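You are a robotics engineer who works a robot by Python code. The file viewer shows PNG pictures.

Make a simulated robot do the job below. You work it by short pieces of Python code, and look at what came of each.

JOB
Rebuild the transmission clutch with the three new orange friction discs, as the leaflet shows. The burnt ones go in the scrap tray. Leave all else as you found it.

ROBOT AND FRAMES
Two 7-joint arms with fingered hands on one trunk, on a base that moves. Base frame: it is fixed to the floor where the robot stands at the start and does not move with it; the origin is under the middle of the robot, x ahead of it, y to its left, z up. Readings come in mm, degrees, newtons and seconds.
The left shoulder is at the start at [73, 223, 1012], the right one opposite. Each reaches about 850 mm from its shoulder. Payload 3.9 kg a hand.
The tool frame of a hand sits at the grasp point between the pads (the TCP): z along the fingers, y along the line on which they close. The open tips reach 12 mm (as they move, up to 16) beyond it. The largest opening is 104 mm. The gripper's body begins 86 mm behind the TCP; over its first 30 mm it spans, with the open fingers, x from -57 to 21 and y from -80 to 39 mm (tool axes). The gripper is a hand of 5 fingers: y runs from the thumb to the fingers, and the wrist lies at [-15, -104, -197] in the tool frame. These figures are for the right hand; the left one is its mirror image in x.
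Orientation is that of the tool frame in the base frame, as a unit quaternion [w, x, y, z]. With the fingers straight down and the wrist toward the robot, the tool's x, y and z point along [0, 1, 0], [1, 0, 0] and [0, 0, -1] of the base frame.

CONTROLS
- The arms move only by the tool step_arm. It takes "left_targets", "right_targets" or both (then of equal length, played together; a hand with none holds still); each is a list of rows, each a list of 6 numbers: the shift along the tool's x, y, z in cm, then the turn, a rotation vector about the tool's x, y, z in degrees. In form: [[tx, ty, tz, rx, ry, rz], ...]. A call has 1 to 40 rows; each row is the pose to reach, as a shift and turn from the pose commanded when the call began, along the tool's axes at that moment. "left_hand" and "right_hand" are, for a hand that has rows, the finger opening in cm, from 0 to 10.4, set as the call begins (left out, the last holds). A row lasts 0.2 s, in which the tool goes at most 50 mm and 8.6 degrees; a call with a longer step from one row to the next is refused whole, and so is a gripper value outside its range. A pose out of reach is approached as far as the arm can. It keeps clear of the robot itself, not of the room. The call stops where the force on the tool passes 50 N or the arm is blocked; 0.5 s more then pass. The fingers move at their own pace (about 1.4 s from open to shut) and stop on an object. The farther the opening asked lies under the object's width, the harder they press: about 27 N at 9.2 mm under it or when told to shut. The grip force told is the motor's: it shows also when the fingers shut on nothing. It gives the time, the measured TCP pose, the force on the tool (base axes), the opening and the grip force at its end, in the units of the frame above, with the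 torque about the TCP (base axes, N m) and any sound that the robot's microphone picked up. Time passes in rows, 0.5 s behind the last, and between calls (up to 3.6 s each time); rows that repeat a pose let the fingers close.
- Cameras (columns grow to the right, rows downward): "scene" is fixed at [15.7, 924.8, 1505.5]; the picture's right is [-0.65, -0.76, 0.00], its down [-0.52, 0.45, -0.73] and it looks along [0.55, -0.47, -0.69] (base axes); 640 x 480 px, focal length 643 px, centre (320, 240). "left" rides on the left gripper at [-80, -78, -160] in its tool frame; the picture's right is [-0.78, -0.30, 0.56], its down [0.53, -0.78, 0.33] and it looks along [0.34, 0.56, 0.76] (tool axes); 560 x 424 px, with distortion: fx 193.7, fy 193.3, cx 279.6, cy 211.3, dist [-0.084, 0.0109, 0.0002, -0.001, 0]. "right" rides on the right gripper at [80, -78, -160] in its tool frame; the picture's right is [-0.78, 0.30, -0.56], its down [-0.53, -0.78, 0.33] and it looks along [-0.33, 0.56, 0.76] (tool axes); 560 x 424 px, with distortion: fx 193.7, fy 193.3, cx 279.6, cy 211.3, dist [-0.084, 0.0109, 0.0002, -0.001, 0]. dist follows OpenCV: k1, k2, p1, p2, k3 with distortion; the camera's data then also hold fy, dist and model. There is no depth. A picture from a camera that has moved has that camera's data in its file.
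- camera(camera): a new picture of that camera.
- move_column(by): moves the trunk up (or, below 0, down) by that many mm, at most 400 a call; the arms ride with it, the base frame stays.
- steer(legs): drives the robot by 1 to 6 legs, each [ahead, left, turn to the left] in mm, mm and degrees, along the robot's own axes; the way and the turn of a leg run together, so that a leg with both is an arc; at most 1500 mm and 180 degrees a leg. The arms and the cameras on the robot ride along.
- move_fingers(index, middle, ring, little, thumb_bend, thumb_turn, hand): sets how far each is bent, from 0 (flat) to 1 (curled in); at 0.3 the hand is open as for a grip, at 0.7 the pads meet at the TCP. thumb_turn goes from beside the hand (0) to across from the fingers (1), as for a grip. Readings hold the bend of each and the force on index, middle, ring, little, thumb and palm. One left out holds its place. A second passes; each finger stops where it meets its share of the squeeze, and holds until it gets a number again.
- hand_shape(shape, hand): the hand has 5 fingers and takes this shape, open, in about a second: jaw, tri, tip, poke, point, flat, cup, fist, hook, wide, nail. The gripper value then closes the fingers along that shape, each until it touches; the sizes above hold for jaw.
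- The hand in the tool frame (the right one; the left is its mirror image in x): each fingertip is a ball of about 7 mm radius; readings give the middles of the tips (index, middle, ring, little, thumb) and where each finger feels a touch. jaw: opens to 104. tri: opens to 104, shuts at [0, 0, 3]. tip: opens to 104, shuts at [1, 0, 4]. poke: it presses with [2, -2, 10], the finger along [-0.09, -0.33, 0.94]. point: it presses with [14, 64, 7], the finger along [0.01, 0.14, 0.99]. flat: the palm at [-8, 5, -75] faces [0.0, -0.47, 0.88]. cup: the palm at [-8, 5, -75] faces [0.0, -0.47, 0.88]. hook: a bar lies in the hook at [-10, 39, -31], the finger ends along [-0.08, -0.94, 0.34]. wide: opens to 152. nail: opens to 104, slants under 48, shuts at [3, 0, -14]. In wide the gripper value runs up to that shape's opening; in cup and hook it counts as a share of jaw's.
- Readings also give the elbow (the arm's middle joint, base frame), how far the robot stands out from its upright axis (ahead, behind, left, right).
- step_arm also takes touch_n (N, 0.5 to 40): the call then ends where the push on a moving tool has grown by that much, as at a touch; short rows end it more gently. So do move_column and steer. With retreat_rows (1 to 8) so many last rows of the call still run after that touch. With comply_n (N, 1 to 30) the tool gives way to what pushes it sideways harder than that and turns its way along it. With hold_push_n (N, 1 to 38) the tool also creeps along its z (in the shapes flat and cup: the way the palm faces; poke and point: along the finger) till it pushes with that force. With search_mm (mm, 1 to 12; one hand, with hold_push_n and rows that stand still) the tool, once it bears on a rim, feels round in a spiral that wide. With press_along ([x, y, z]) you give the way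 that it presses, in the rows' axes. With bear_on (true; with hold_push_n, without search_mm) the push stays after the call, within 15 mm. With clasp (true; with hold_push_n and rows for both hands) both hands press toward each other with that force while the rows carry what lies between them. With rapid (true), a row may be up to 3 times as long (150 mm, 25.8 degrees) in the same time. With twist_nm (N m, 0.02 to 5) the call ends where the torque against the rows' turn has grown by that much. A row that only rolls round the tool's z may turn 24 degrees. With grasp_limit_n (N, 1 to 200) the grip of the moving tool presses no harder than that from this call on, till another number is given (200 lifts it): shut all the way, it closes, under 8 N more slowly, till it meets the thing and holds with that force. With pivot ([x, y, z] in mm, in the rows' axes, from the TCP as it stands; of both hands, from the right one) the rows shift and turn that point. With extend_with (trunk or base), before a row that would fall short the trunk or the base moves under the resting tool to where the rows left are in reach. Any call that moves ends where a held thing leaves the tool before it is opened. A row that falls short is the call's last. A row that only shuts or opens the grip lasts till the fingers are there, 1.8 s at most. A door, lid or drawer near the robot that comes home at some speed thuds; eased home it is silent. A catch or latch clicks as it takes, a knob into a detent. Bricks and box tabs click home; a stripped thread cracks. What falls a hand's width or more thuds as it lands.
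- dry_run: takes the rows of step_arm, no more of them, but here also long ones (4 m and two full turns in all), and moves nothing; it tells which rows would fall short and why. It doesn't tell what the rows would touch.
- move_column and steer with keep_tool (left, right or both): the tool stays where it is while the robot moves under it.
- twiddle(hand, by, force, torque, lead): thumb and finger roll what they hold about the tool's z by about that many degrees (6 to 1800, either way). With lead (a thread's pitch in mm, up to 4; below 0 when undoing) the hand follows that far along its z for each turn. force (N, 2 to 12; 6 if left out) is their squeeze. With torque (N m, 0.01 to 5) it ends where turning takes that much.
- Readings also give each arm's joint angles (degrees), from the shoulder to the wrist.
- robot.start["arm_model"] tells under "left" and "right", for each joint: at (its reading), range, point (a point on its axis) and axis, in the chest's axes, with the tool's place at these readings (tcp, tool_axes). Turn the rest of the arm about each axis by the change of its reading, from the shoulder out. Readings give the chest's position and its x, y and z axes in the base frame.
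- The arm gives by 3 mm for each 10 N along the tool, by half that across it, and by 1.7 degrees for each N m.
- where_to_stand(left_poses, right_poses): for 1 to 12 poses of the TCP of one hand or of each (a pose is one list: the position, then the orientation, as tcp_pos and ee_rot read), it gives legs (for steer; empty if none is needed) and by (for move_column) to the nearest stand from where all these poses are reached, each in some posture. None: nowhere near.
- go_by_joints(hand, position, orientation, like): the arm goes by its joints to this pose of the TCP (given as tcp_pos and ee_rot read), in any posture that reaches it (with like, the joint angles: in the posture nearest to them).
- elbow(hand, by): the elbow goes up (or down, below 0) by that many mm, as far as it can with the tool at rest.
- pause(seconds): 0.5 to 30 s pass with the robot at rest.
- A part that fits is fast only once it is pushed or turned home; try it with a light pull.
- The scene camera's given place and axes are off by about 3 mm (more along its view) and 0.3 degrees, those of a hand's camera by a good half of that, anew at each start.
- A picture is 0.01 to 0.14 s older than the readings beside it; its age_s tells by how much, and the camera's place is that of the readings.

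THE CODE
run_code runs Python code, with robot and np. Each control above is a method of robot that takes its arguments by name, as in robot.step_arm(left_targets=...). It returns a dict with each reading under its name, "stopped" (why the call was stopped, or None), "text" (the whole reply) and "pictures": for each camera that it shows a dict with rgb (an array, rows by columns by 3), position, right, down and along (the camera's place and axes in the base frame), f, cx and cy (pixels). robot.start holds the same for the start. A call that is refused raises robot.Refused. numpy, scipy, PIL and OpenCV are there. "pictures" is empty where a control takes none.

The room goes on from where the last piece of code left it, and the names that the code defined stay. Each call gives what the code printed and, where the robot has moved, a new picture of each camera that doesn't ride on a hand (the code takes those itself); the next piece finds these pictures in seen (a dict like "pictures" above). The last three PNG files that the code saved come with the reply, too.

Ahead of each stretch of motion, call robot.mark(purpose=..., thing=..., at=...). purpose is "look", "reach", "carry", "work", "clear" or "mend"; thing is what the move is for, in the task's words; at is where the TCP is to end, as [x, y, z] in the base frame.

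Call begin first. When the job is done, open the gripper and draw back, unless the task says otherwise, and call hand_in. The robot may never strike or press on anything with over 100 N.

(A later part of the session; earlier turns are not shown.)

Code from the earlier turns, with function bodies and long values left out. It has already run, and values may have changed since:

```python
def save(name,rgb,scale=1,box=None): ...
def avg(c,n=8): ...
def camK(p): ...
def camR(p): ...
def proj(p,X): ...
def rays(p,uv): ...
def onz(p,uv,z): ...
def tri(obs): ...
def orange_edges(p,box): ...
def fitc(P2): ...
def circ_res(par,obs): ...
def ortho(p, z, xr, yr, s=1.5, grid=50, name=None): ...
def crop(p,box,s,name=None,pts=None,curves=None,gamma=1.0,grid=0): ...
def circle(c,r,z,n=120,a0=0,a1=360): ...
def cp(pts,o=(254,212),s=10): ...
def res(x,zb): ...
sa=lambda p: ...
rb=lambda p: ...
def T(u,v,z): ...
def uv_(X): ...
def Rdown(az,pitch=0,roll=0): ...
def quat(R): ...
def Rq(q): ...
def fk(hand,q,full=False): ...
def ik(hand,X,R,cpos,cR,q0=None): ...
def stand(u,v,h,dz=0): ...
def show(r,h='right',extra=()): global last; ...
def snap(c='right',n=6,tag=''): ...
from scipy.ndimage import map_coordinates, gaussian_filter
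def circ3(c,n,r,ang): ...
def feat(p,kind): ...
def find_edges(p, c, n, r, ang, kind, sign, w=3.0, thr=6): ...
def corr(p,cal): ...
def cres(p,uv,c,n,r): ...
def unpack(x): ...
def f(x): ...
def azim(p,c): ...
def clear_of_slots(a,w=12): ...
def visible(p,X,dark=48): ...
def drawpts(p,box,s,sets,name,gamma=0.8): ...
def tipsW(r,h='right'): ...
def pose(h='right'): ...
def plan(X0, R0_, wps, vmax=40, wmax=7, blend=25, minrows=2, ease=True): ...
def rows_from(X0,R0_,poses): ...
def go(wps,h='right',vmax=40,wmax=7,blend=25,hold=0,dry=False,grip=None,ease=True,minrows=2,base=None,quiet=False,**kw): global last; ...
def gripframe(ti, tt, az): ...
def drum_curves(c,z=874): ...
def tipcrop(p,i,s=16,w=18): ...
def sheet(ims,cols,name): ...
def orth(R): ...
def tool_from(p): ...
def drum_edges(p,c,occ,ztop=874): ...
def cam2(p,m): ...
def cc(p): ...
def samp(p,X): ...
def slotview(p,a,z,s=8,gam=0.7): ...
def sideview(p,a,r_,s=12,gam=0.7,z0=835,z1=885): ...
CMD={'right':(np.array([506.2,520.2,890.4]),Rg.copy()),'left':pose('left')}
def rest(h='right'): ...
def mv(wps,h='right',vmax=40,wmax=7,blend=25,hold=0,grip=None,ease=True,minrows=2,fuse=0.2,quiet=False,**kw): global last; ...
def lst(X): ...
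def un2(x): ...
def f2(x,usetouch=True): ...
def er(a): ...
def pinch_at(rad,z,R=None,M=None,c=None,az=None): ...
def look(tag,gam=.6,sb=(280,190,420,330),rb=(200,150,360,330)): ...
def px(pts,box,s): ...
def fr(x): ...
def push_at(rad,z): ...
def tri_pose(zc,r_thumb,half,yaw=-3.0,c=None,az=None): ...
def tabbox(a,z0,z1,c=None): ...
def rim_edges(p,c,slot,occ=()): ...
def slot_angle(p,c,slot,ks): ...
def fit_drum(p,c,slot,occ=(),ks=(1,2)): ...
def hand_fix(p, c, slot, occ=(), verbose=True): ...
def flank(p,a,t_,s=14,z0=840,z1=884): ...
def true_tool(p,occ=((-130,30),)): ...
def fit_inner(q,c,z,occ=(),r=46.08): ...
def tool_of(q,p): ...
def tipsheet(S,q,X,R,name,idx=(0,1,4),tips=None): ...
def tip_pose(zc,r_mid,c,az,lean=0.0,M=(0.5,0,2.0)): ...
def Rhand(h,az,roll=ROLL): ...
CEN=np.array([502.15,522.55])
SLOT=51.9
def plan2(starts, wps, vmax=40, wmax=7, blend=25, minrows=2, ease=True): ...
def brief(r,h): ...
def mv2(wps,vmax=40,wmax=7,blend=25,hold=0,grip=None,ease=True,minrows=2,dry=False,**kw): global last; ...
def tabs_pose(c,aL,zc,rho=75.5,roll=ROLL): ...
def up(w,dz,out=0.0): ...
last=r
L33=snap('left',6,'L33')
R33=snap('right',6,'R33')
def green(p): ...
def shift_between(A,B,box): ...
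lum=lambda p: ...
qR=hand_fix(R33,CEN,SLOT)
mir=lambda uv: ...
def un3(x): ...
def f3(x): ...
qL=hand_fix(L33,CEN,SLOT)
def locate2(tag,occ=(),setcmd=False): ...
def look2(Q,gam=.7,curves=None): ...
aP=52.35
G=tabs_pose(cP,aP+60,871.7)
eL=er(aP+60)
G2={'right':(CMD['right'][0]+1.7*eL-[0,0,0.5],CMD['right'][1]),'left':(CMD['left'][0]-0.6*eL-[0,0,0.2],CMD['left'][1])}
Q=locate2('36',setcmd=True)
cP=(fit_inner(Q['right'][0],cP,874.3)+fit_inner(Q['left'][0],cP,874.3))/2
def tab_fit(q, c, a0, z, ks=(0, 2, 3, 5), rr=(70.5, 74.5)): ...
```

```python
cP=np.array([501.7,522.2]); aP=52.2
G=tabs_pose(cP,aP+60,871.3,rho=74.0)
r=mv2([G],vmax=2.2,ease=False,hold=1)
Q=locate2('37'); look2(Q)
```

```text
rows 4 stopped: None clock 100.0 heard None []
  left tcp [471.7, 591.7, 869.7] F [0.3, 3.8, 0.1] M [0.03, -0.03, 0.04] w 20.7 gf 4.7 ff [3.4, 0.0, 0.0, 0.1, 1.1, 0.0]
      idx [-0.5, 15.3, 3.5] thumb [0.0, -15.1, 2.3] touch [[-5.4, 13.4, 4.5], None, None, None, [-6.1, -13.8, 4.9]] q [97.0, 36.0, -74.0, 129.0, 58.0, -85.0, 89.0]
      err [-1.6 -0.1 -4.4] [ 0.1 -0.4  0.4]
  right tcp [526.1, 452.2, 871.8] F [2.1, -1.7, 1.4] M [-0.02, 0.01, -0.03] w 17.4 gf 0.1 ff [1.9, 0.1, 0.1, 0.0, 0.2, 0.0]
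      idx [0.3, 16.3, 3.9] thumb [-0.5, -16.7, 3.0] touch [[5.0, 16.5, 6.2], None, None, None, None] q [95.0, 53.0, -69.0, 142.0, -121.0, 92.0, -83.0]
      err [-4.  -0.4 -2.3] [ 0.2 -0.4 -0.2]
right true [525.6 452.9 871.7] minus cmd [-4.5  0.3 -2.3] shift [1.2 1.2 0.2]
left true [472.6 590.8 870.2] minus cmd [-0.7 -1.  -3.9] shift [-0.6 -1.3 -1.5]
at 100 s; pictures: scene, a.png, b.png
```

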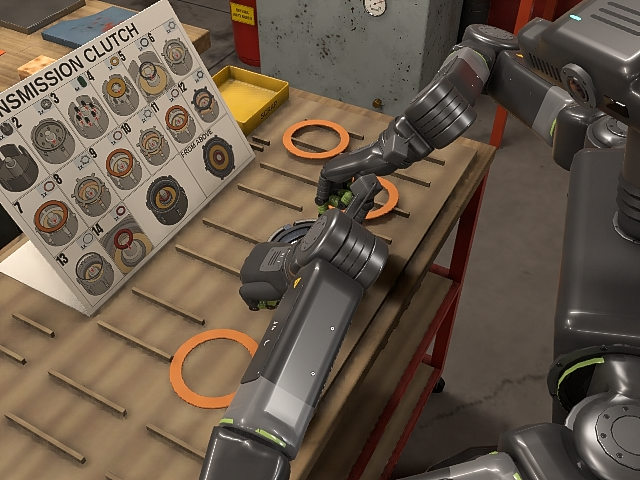

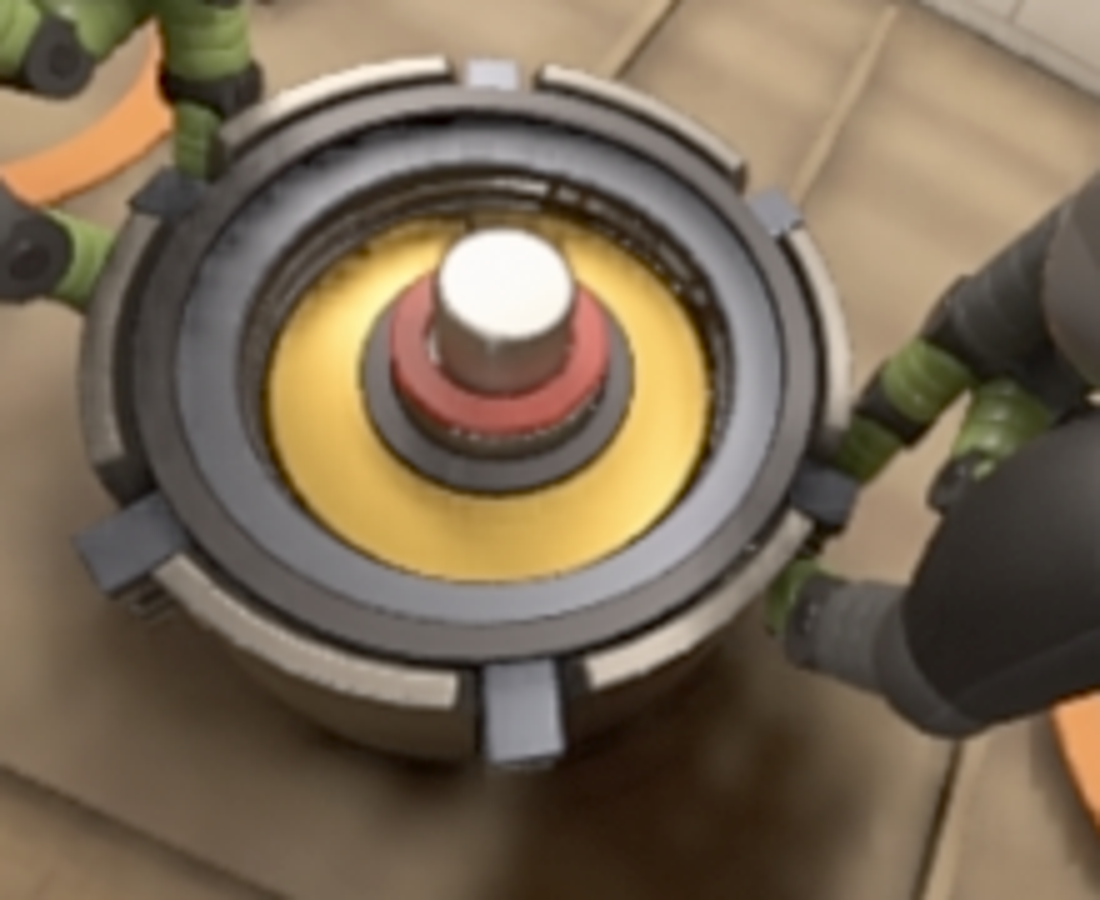

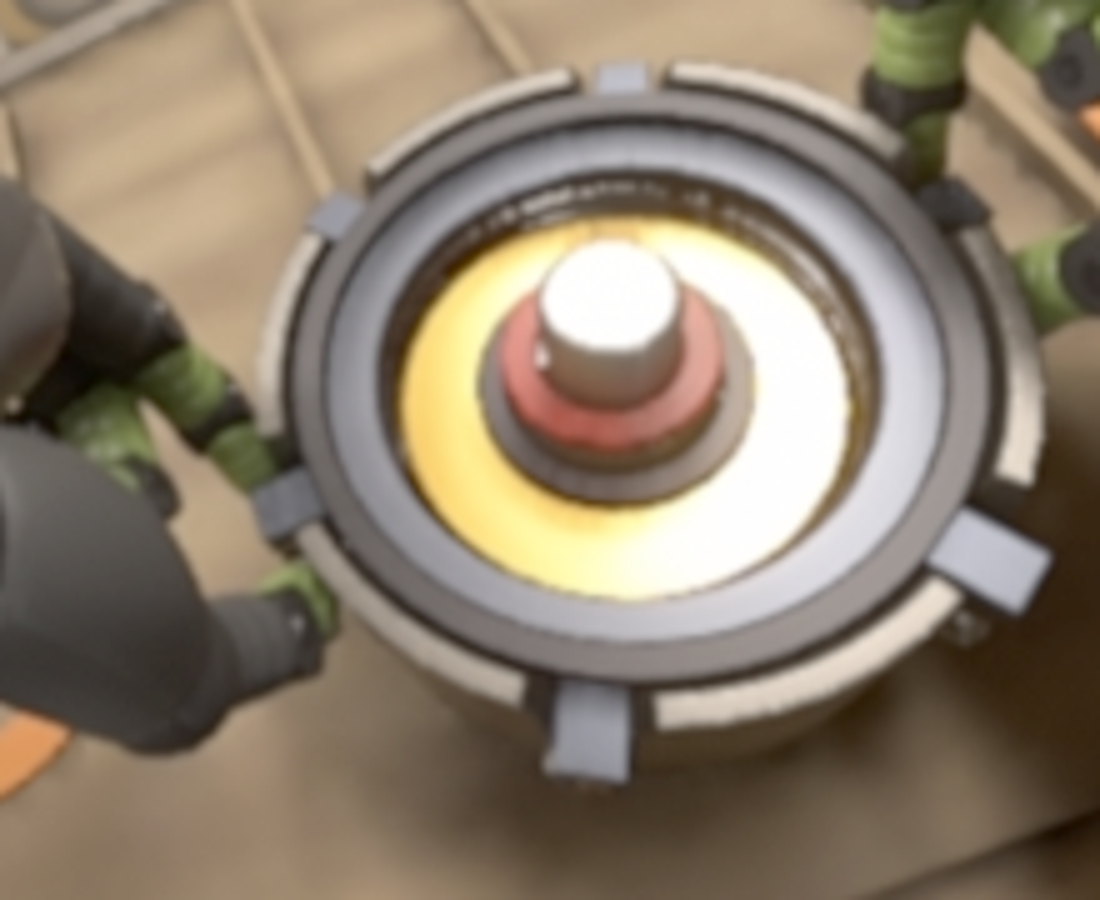

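```python
import inspect
Q=locate2('a1')
look2(Q)
```

```text
right true [525.6 452.9 871.7] minus cmd [-4.5  0.3 -2.3] shift [1.2 1.2 0.1]
left true [472.6 590.8 870.2] minus cmd [-0.7 -1.  -3.9] shift [-0.6 -1.3 -1.5]
at 100 s; pictures: a.png, b.png
```

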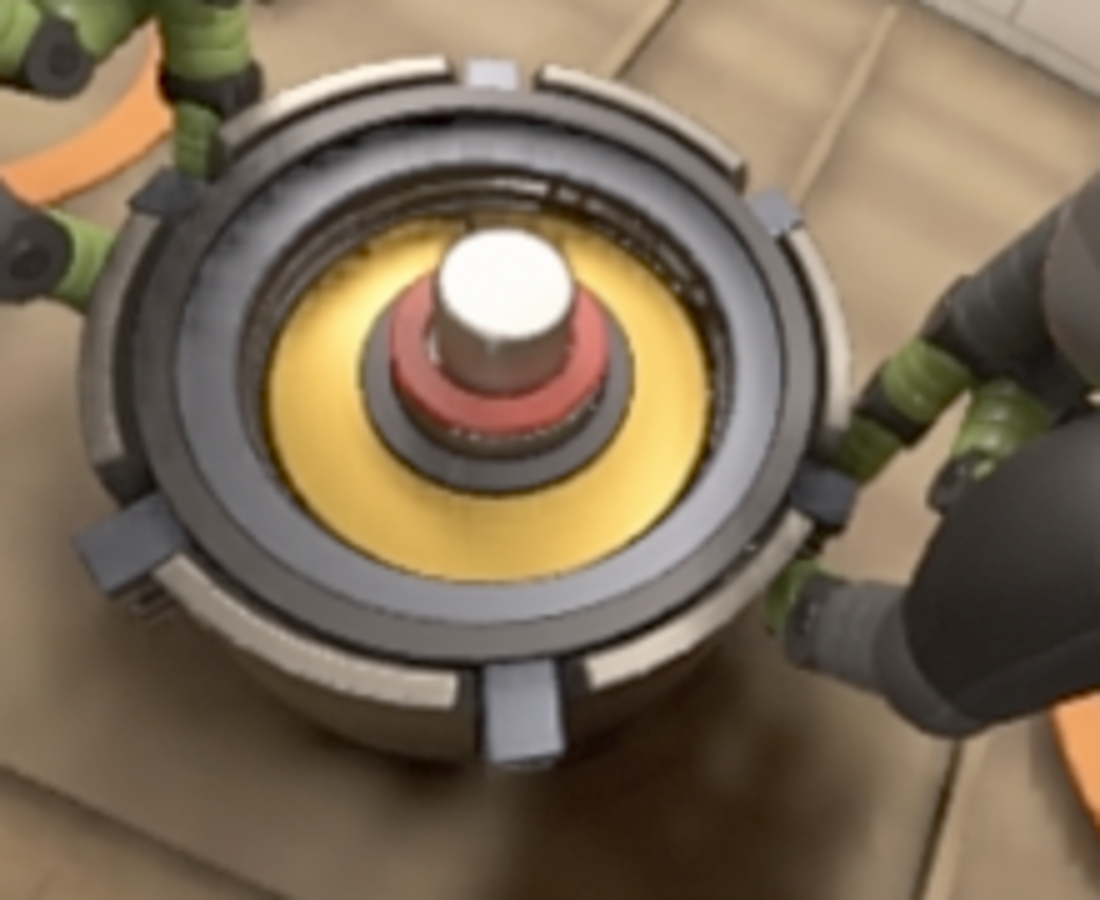

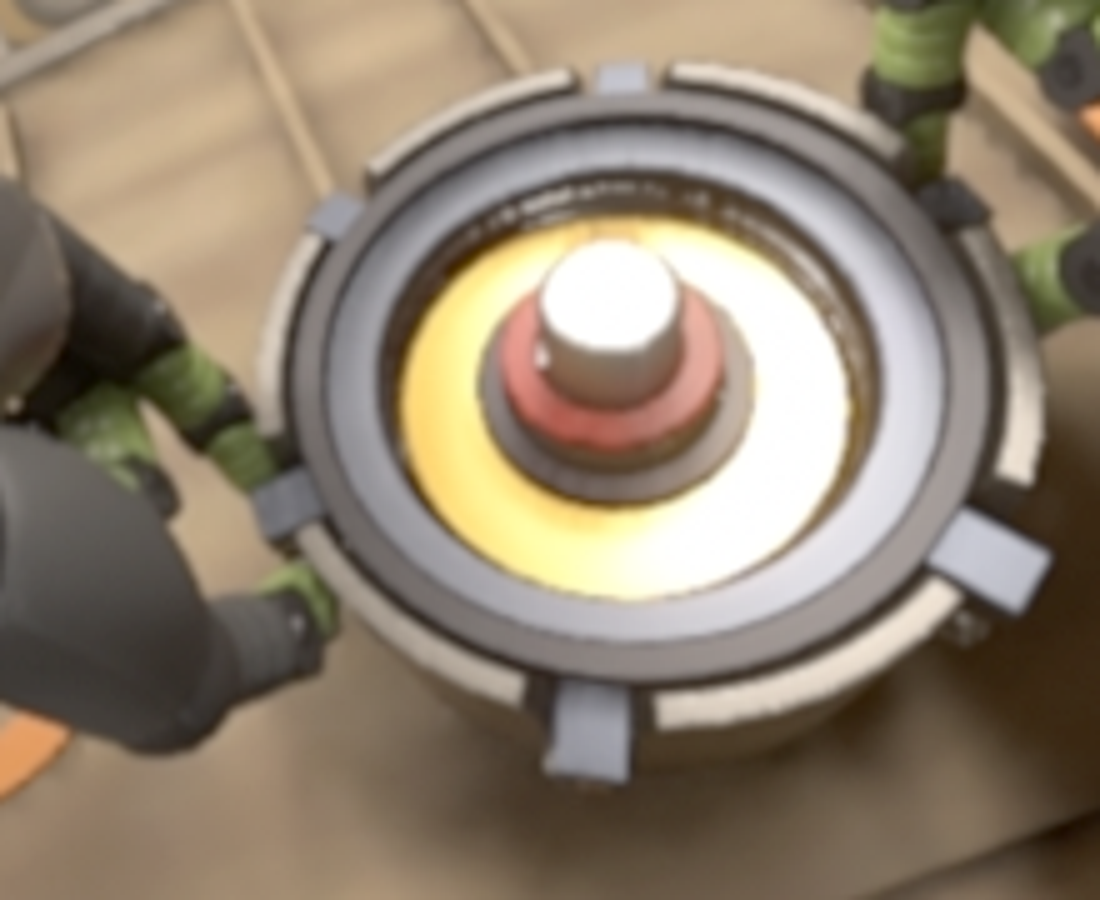

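```python
print(cP,aP,CEN,SLOT)
G=tabs_pose(cP,aP+60,871.3,74.3)
for h in G: print(h,G[h][0].round(1),(G[h][0]-Q[h][1]).round(1))
```

```text
[501.7 522.2] 52.2 [502.15 522.55] 51.9
left [473.2 592.1 874.1] [0.6 1.3 3.9]
right [530.2 452.3 874.1] [ 4.6 -0.6  2.3]
at 100 s; pictures: none, as the robot has not moved
```

```python
for h in ('left','right'):
    F=np.array(last[h+'_contact_force']); CMD[h]=(Q[h][1]-0.15*F,CMD[h][1])
G=tabs_pose(cP,aP+60,871.5,74.5)
robot.mark(purpose='mend',thing='pressure plate',at=G['right'][0].tolist())
r=mv2([G],vmax=10,hold=1,minrows=2)
Q=locate2('a2'); look2(Q)
```

```text
rows 3 stopped: None clock 101.2 heard None []
  left tcp [471.4, 592.4, 873.7] F [-1.2, 2.2, -0.6] M [0.0, 0.01, 0.03] w 18.0 gf 0.7 ff [1.6, 0.1, 0.0, 0.0, 0.4, 0.0]
      idx [0.2, 14.8, 3.1] thumb [0.0, -15.1, 2.3] touch [[-5.7, 13.1, 4.8], None, None, None, [-6.4, -13.8, 4.1]] q [98.0, 36.0, -73.0, 129.0, 60.0, -85.0, 88.0]
      err [-1.7  0.1 -0.6] [-0.3  0.1 -0.2]
  right tcp [529.2, 451.3, 874.2] F [-0.8, -0.3, -0.3] M [0.01, -0.02, -0.02] w 19.0 gf 0.0 ff [0.0, 0.0, 0.0, 0.0, 0.1, 0.0]
      idx [-0.4, 16.3, 4.3] thumb [-0.5, -16.7, 3.0] touch None q [95.0, 54.0, -69.0, 141.0, -120.0, 91.0, -84.0]
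      err [-1.1 -0.8 -0.1] [ 0.2 -0.4 -0.2]
right true [529.1 452.3 874.7] minus cmd [-1.2  0.2  0.5] shift [ 0.5  1.4 -0.6]
left true [472.9 591.8 873.7] minus cmd [-0.2 -0.5 -0.6] shift [-0.  -0.  -0.6]
at 101 s; pictures: scene, a.png, b.png
```

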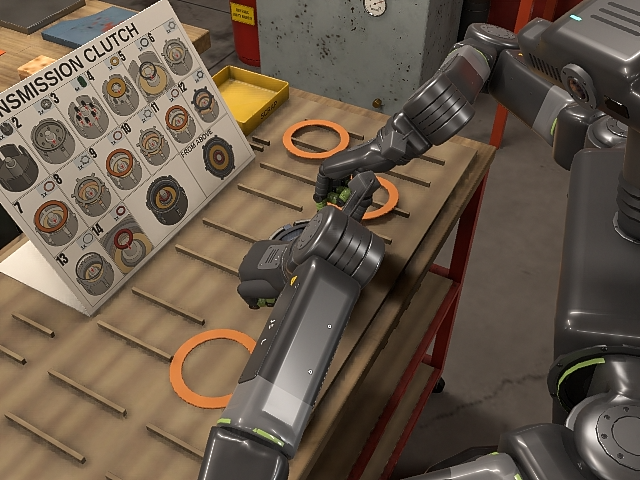

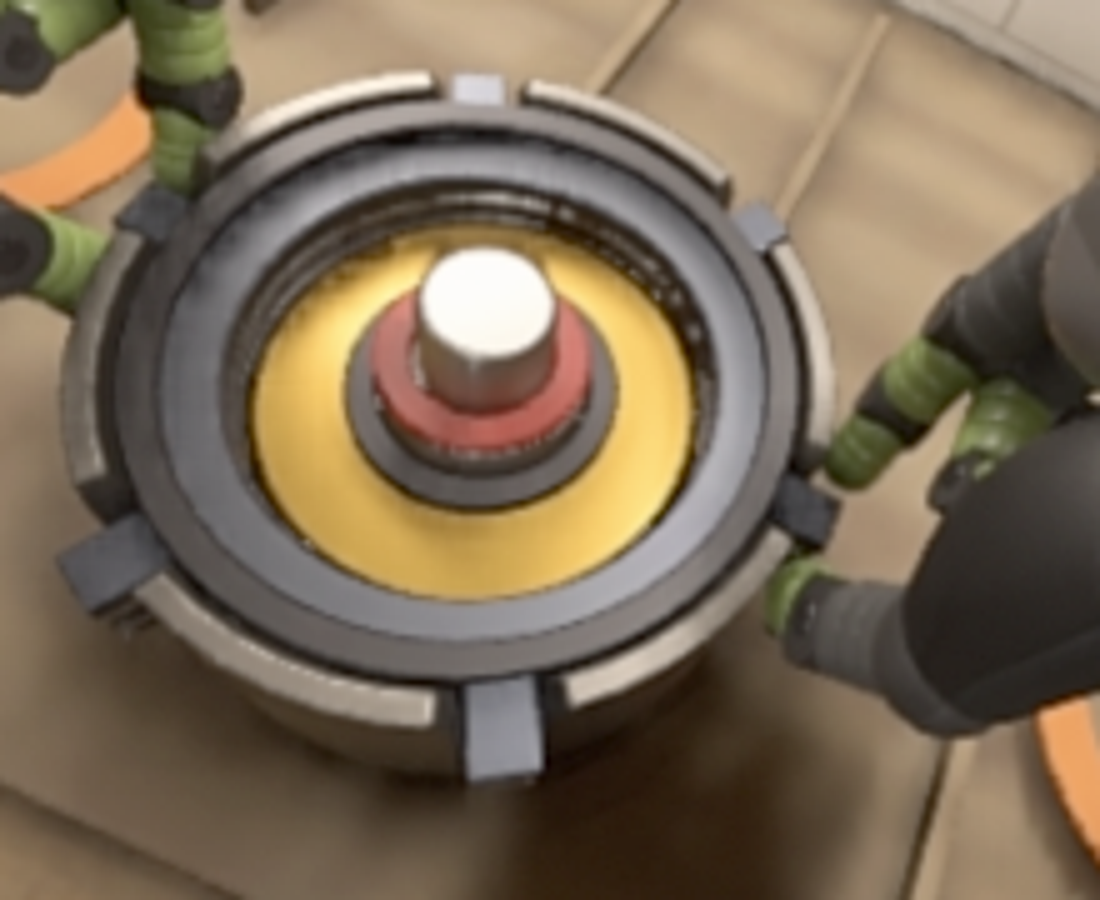

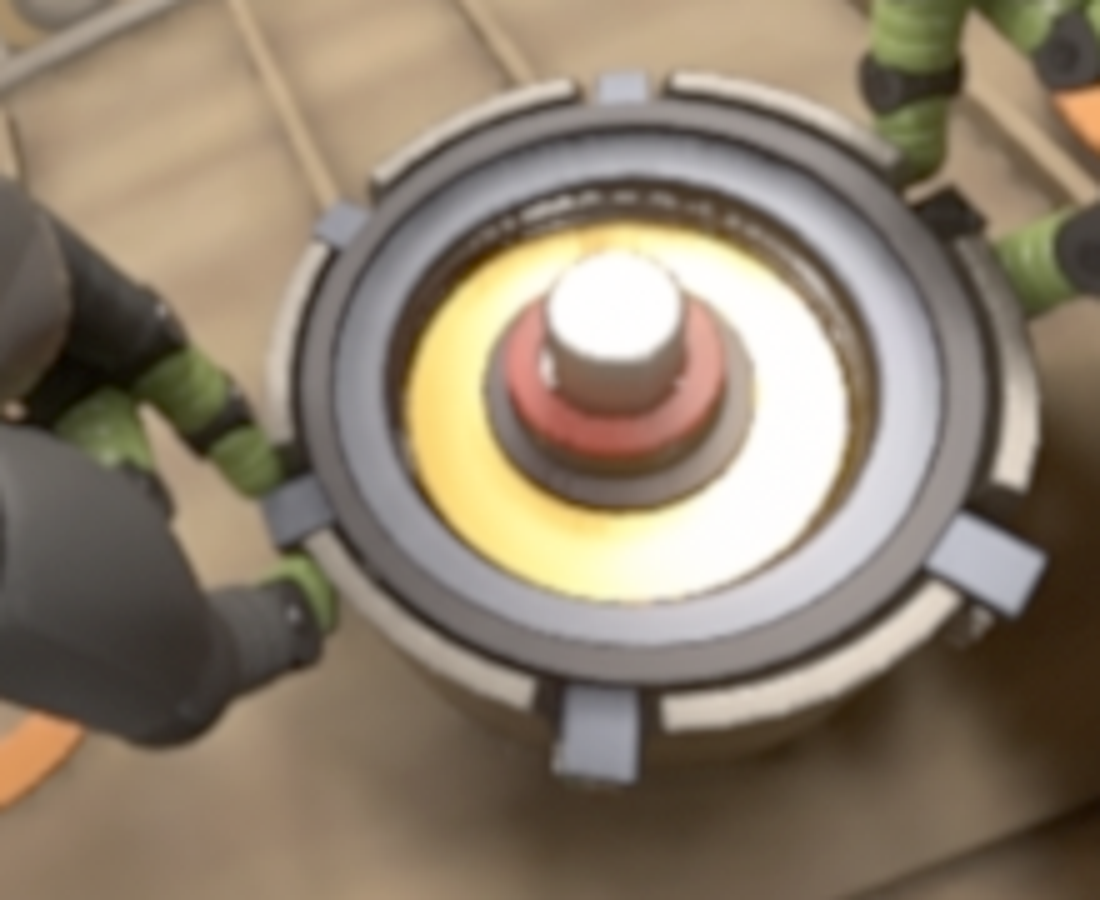

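```python
robot.mark(purpose='reach',thing='pressure plate',at=G['right'][0].tolist())
r=mv2([G],hold=2,minrows=2,grip=0.5,grasp_limit_n=5)
Q=locate2('a3'); look2(Q)
```

```text
rows 4 stopped: None clock 102.9 heard None []
  left tcp [471.6, 592.9, 875.3] F [-0.6, 3.31, 0.58] M [0.01, 0.01, 0.02] w 10.0 gf 4.9 ff [4.2, 0.0, 0.0, 0.0, 2.0, 0.0]
      idx [-1.1, 8.1, 1.9] thumb [-0.5, -9.5, 1.9] touch [[-4.1, 7.9, 4.1], None, None, None, [0.2, -5.5, 1.8]] q [98.0, 36.0, -73.0, 129.0, 60.0, -85.0, 88.0]
      err [-1.5  0.6  1. ] [-0.3  0.   0. ]
  right tcp [529.2, 451.0, 874.6] F [0.35, -0.53, 0.75] M [0.02, 0.0, 0.0] w 5.8 gf 3.0 ff [1.9, 0.0, 0.1, 0.0, 1.6, 0.1]
      idx [0.6, 7.7, 4.2] thumb [0.1, -9.4, 2.2] touch [[2.7, 6.2, 3.8], None, None, None, [0.8, -5.7, 2.7]] q [95.0, 54.0, -69.0, 141.0, -120.0, 91.0, -84.0]
      err [-1.1 -1.1  0.3] [ 0.2 -0.4 -0.2]
right true [529.6 452.3 875.9] minus cmd [-0.7  0.2  1.7] shift [1.  1.7 0.1]
left true [473.  593.1 875.1] minus cmd [-0.1  0.8  0.8] shift [ 0.4 -1.4 -2.2]
at 103 s; pictures: scene, a.png, b.png
```

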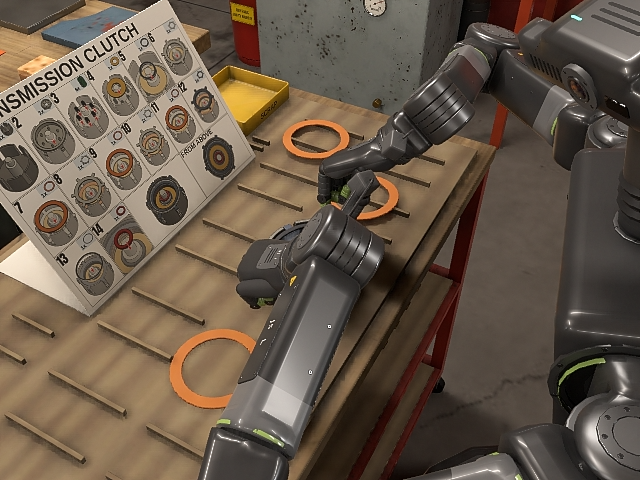

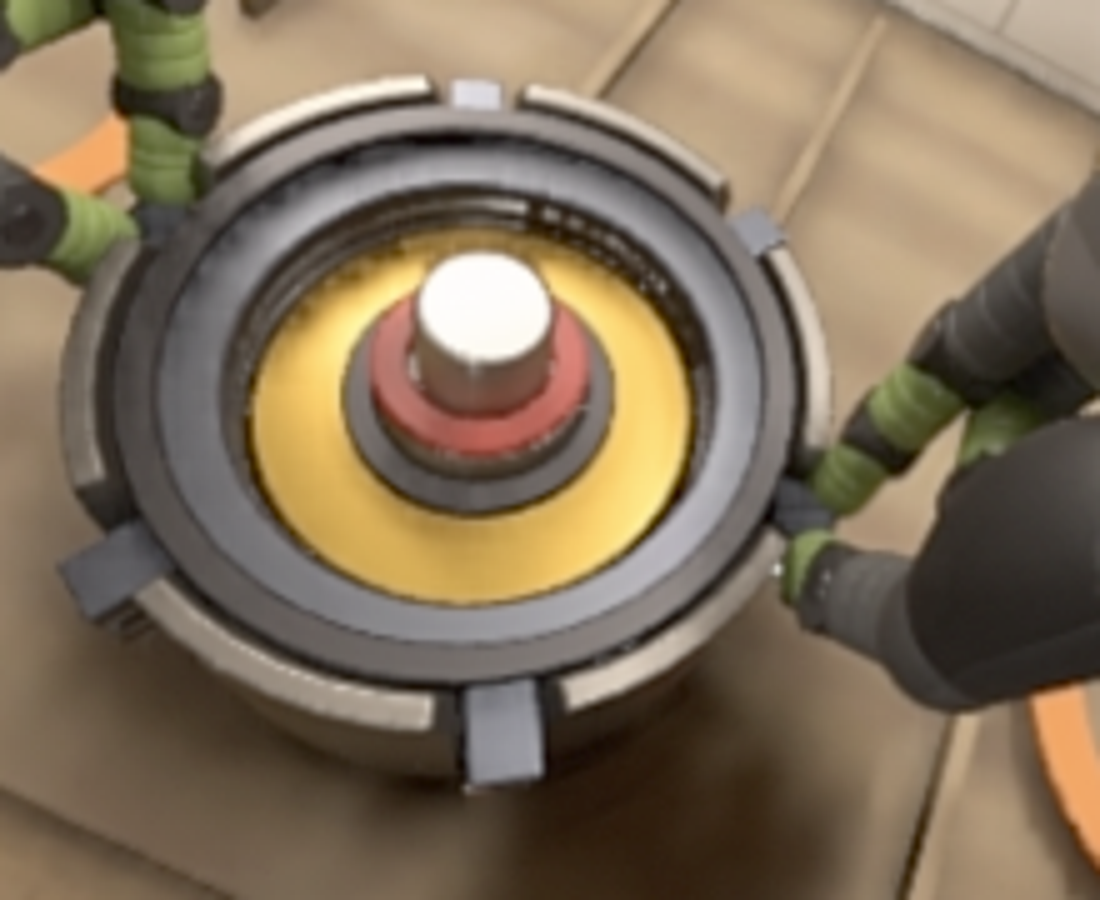

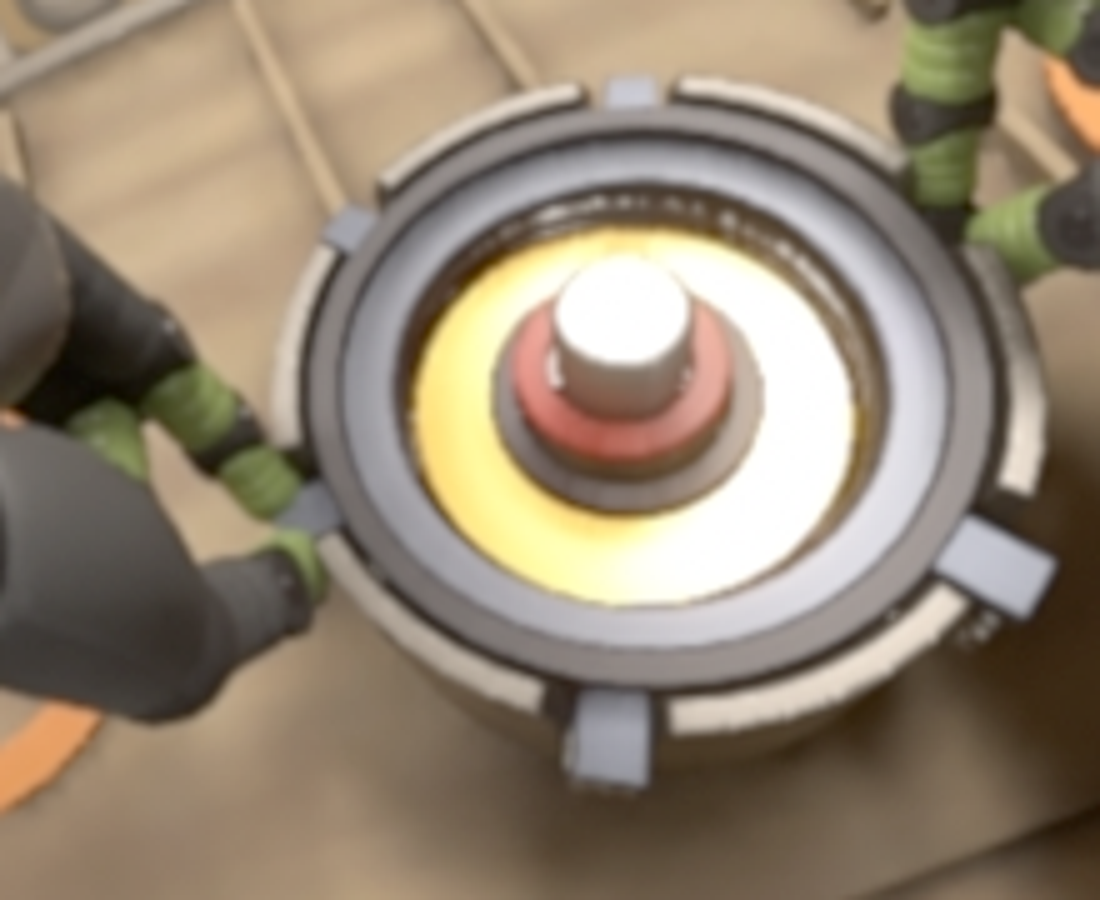

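```python
W=up(G,5)
robot.mark(purpose='carry',thing='pressure plate with the snap ring',at=W['right'][0].tolist())
r=mv2([W],vmax=2.5,hold=2,minrows=3)
Q=locate2('a4'); look2(Q)
```

```text
rows 6 stopped: None clock 104.7 heard None []
  left tcp [470.8, 593.6, 881.4] F [0.98, 1.13, 5.12] M [0.04, 0.01, -0.04] w 8.3 gf 5.0 ff [7.6, 0.1, 0.0, 0.0, 1.9, 0.0]
      idx [-2.0, 5.3, 2.1] thumb [-0.1, -6.7, 1.6] touch [[0.8, 5.3, 8.2], None, None, None, [1.0, -4.2, 6.7]] q [98.0, 36.0, -73.0, 128.0, 61.0, -85.0, 87.0]
      err [-2.3  1.3  2.1] [-0.2 -0.1 -0.1]
  right tcp [530.2, 452.1, 879.7] F [-0.13, -1.0, 3.91] M [-0.01, 0.02, -0.05] w 5.5 gf 2.8 ff [3.4, 0.1, 0.0, 0.0, 3.1, 0.0]
      idx [1.7, 7.7, 4.0] thumb [-0.5, -9.8, 1.8] touch [[0.5, 5.7, 6.3], None, None, None, [-1.2, -6.1, 5.9]] q [96.0, 54.0, -68.0, 141.0, -119.0, 91.0, -84.0]
      err [-0.1 -0.   0.4] [ 0.2 -0.4 -0.2]
right true [530.5 451.8 880.9] minus cmd [ 0.2 -0.3  1.6] shift [-0.1  1.9  2.3]
left true [473.2 592.8 882.4] minus cmd [0.1 0.5 3.1] shift [-0.3 -1.1  0.4]
at 105 s; pictures: scene, a.png, b.png
```

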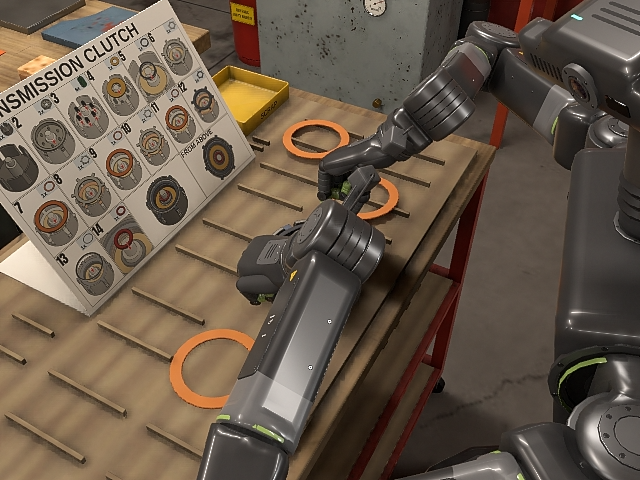

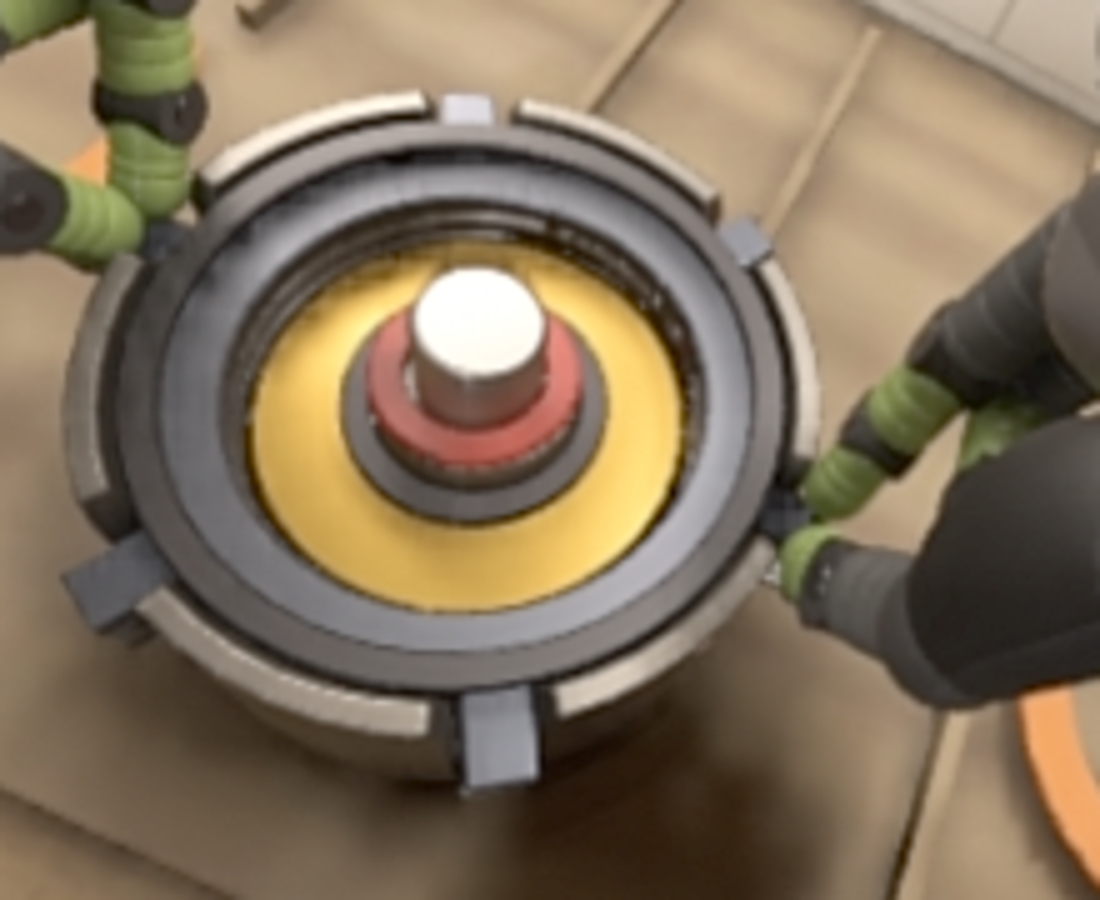

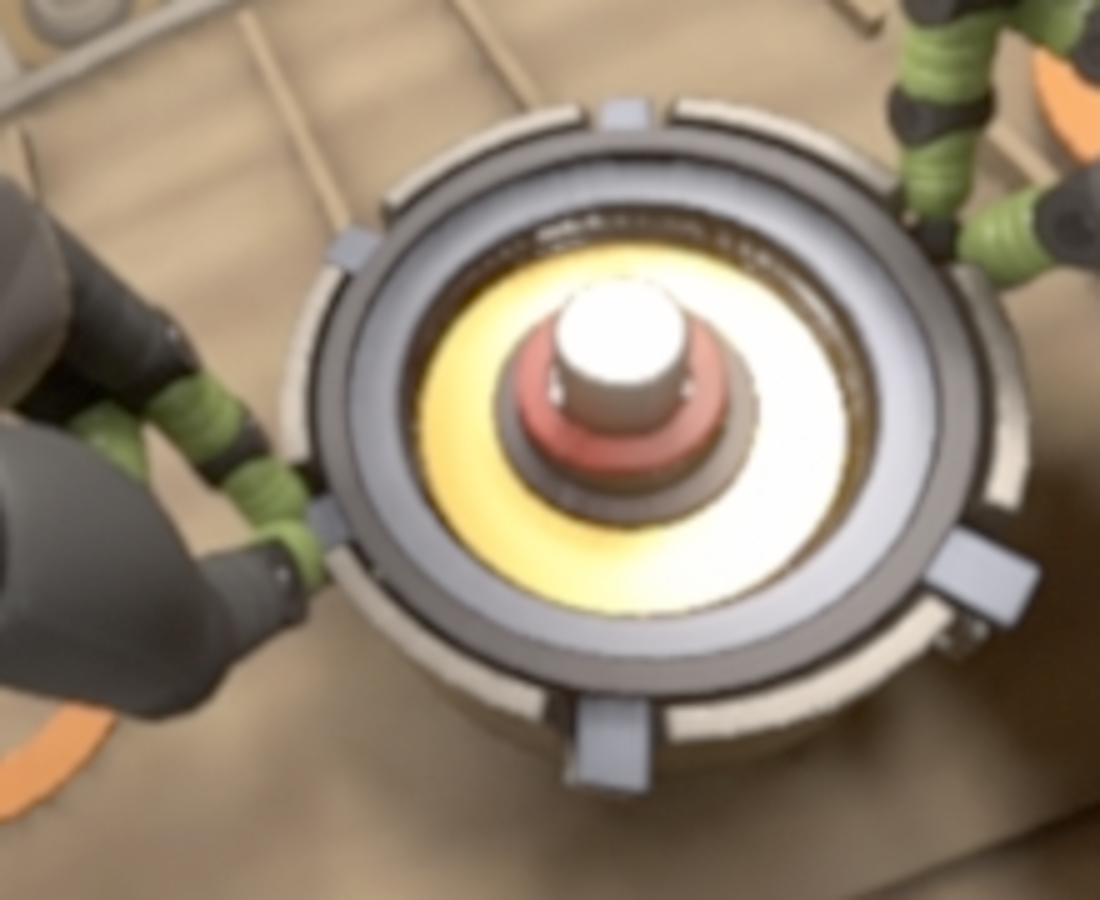

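```python
def tabs2(c,aL,zc,rl=75.2,rr=74.4):
    return {'left':tabs_pose(c,aL,zc,rl)['left'],'right':tabs_pose(c,aL,zc,rr)['right']}
G=tabs2(cP,aP+60,867.3)
robot.mark(purpose='mend',thing='pressure plate',at=G['right'][0].tolist())
W0=up(W,0,0.6)
r=mv2([W0],hold=1,minrows=2,grip=1.8)
r=mv2([G],vmax=5,hold=1,minrows=3)
Q=locate2('a5'); look2(Q)
```

```text
rows 3 stopped: None clock 106.9 heard None []
  left tcp [471.5, 592.9, 879.6] F [0.0, 0.9, -0.4] M [0.0, -0.02, 0.01] w 18.6 gf 0.1 ff [0.1, 0.1, 0.0, 0.0, 0.0, 0.0]
      idx [0.2, 15.5, 3.7] thumb [0.2, -16.8, 2.5] touch None q [98.0, 36.0, -73.0, 128.0, 60.0, -85.0, 88.0]
      err [-1.4  0.   0.3] [-0.2  0.1 -0.1]
  right tcp [530.4, 452.3, 879.2] F [-0.3, -0.7, 0.3] M [-0.02, 0.03, 0.01] w 20.1 gf 0.1 ff [0.0, 0.0, 0.1, 0.0, 0.0, 0.0]
      idx [-0.4, 16.2, 3.5] thumb [0.1, -15.8, 2.2] touch None q [96.0, 54.0, -68.0, 141.0, -119.0, 92.0, -84.0]
      err [-0.1  0.8 -0.1] [ 0.2 -0.4 -0.2]
rows 5 stopped: None clock 108.0 heard None []
  left tcp [471.3, 593.5, 869.3] F [-0.5, 0.0, -0.4] M [-0.04, 0.02, 0.02] w 18.6 gf 0.0 ff [0.1, 0.1, 0.0, 0.0, 0.0, 0.0]
      idx [0.2, 15.5, 3.7] thumb [0.2, -16.8, 2.5] touch None q [97.0, 36.0, -74.0, 129.0, 59.0, -85.0, 88.0]
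      err [-1.5  0.6 -0.8] [-0.2  0.1 -0.1]
  right tcp [530.0, 451.6, 870.9] F [0.0, -0.2, -0.3] M [-0.03, -0.01, -0.02] w 20.1 gf 0.0 ff [0.1, 0.1, 0.0, 0.0, 0.0, 0.0]
      idx [-0.4, 16.2, 3.5] thumb [0.1, -15.8, 2.2] touch None q [95.0, 54.0, -69.0, 141.0, -121.0, 91.0, -84.0]
      err [-0.3 -0.6  0.8] [ 0.2 -0.4 -0.2]
right true [530.2 452.1 871.1] minus cmd [-0.1 -0.1  1. ] shift [0.2 1.2 0.4]
left true [473.5 592.8 870.3] minus cmd [ 0.7 -0.1  0.3] shift [ 0.2 -0.2 -0.4]
at 108 s; pictures: scene, a.png, b.png
```

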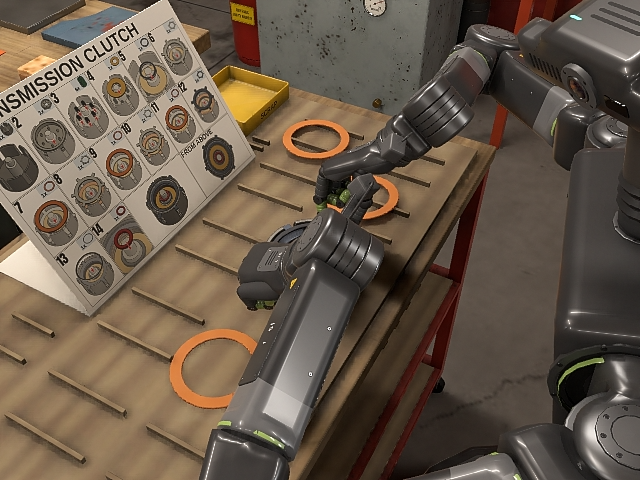

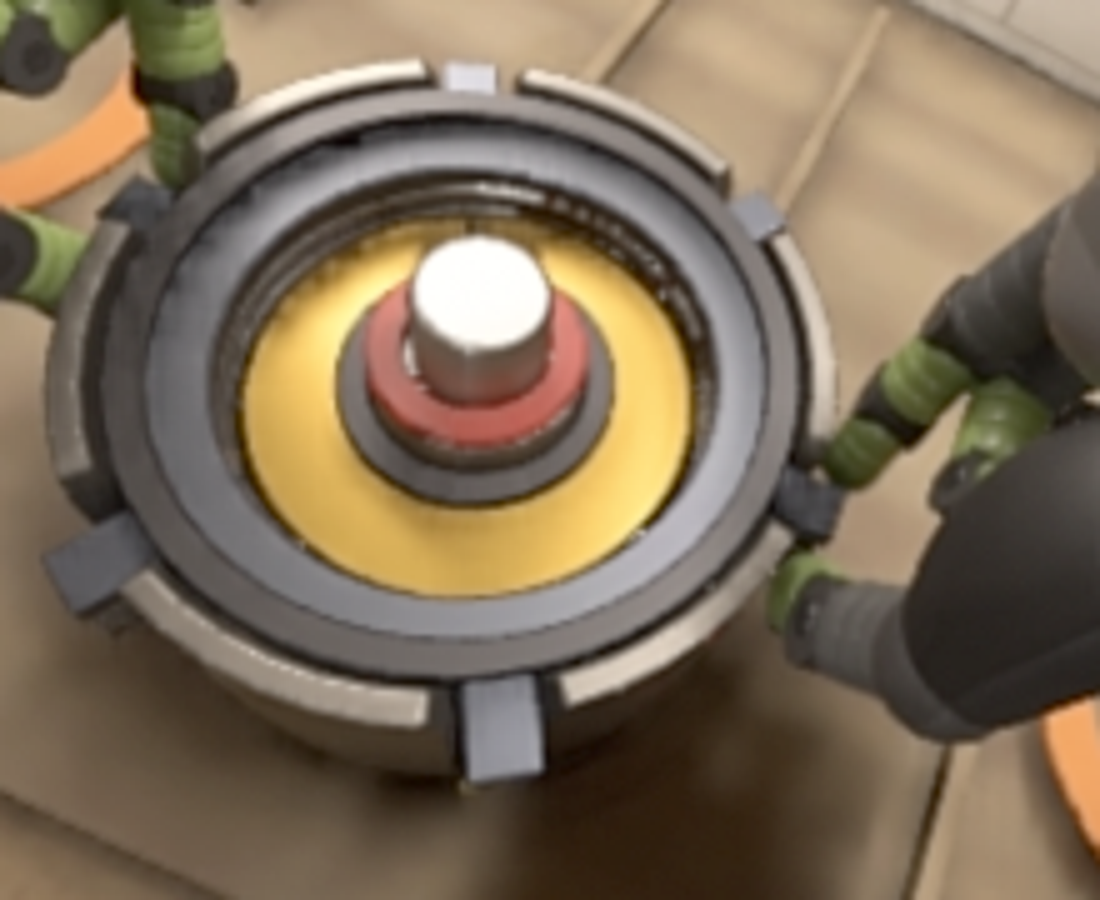

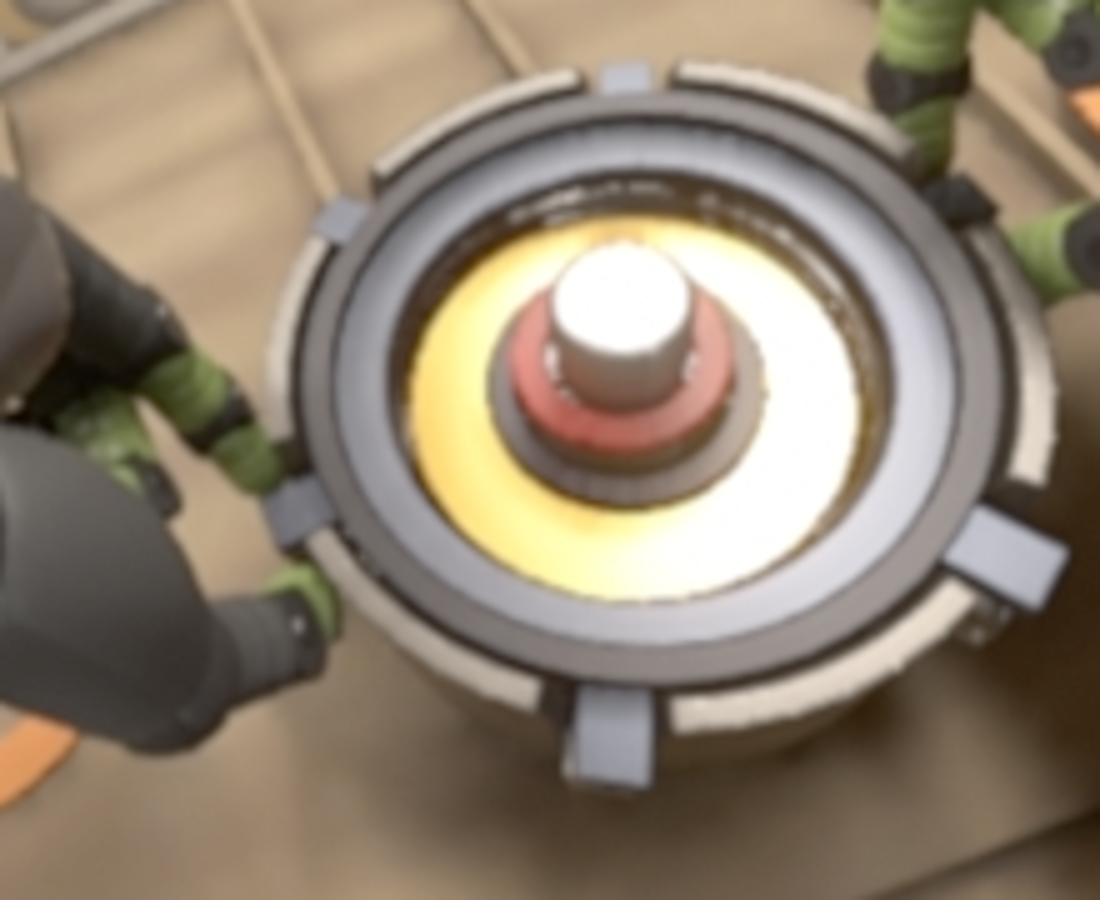

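```python
robot.mark(purpose='reach',thing='pressure plate',at=G['right'][0].tolist())
r=mv2([G],hold=2,minrows=2,grip=0.4,grasp_limit_n=5)
Q=locate2('a6'); look2(Q)
```

```text
rows 4 stopped: None clock 109.8 heard None []
  left tcp [472.7, 594.5, 875.4] F [-0.02, 2.36, 4.19] M [-0.03, 0.07, -0.05] w 7.0 gf 4.8 ff [0.6, 0.0, 0.0, 0.0, 0.6, 0.0]
      idx [-1.2, 7.1, 3.7] thumb [2.1, -11.2, 2.4] touch [[-2.7, 3.8, 3.7], None, None, None, [-2.3, -8.0, 2.4]] q [97.0, 36.0, -73.0, 128.0, 59.0, -85.0, 87.0]
      err [-0.1  1.6  5.3] [-0.  -0.3  0.2]
  right tcp [530.6, 451.4, 873.1] F [0.88, -1.34, 3.88] M [0.0, 0.04, 0.01] w 7.5 gf 4.8 ff [0.4, 0.0, 0.0, 0.0, 0.3, 0.0]
      idx [0.7, 9.5, 4.0] thumb [-0.1, -12.8, 3.1] touch [[6.1, 7.0, 5.2], None, None, None, [-0.6, -7.0, 2.7]] q [95.0, 54.0, -69.0, 141.0, -120.0, 91.0, -84.0]
      err [ 0.3 -0.8  3. ] [ 0.4 -0.7 -0.2]
right true [531.2 452.5 875.8] minus cmd [0.9 0.3 5.7] shift [1.6 1.9 0.8]
left true [474.  595.  874.7] minus cmd [1.2 2.1 4.6] shift [ 0.8  0.2 -0.8]
at 110 s; pictures: scene, a.png, b.png
```

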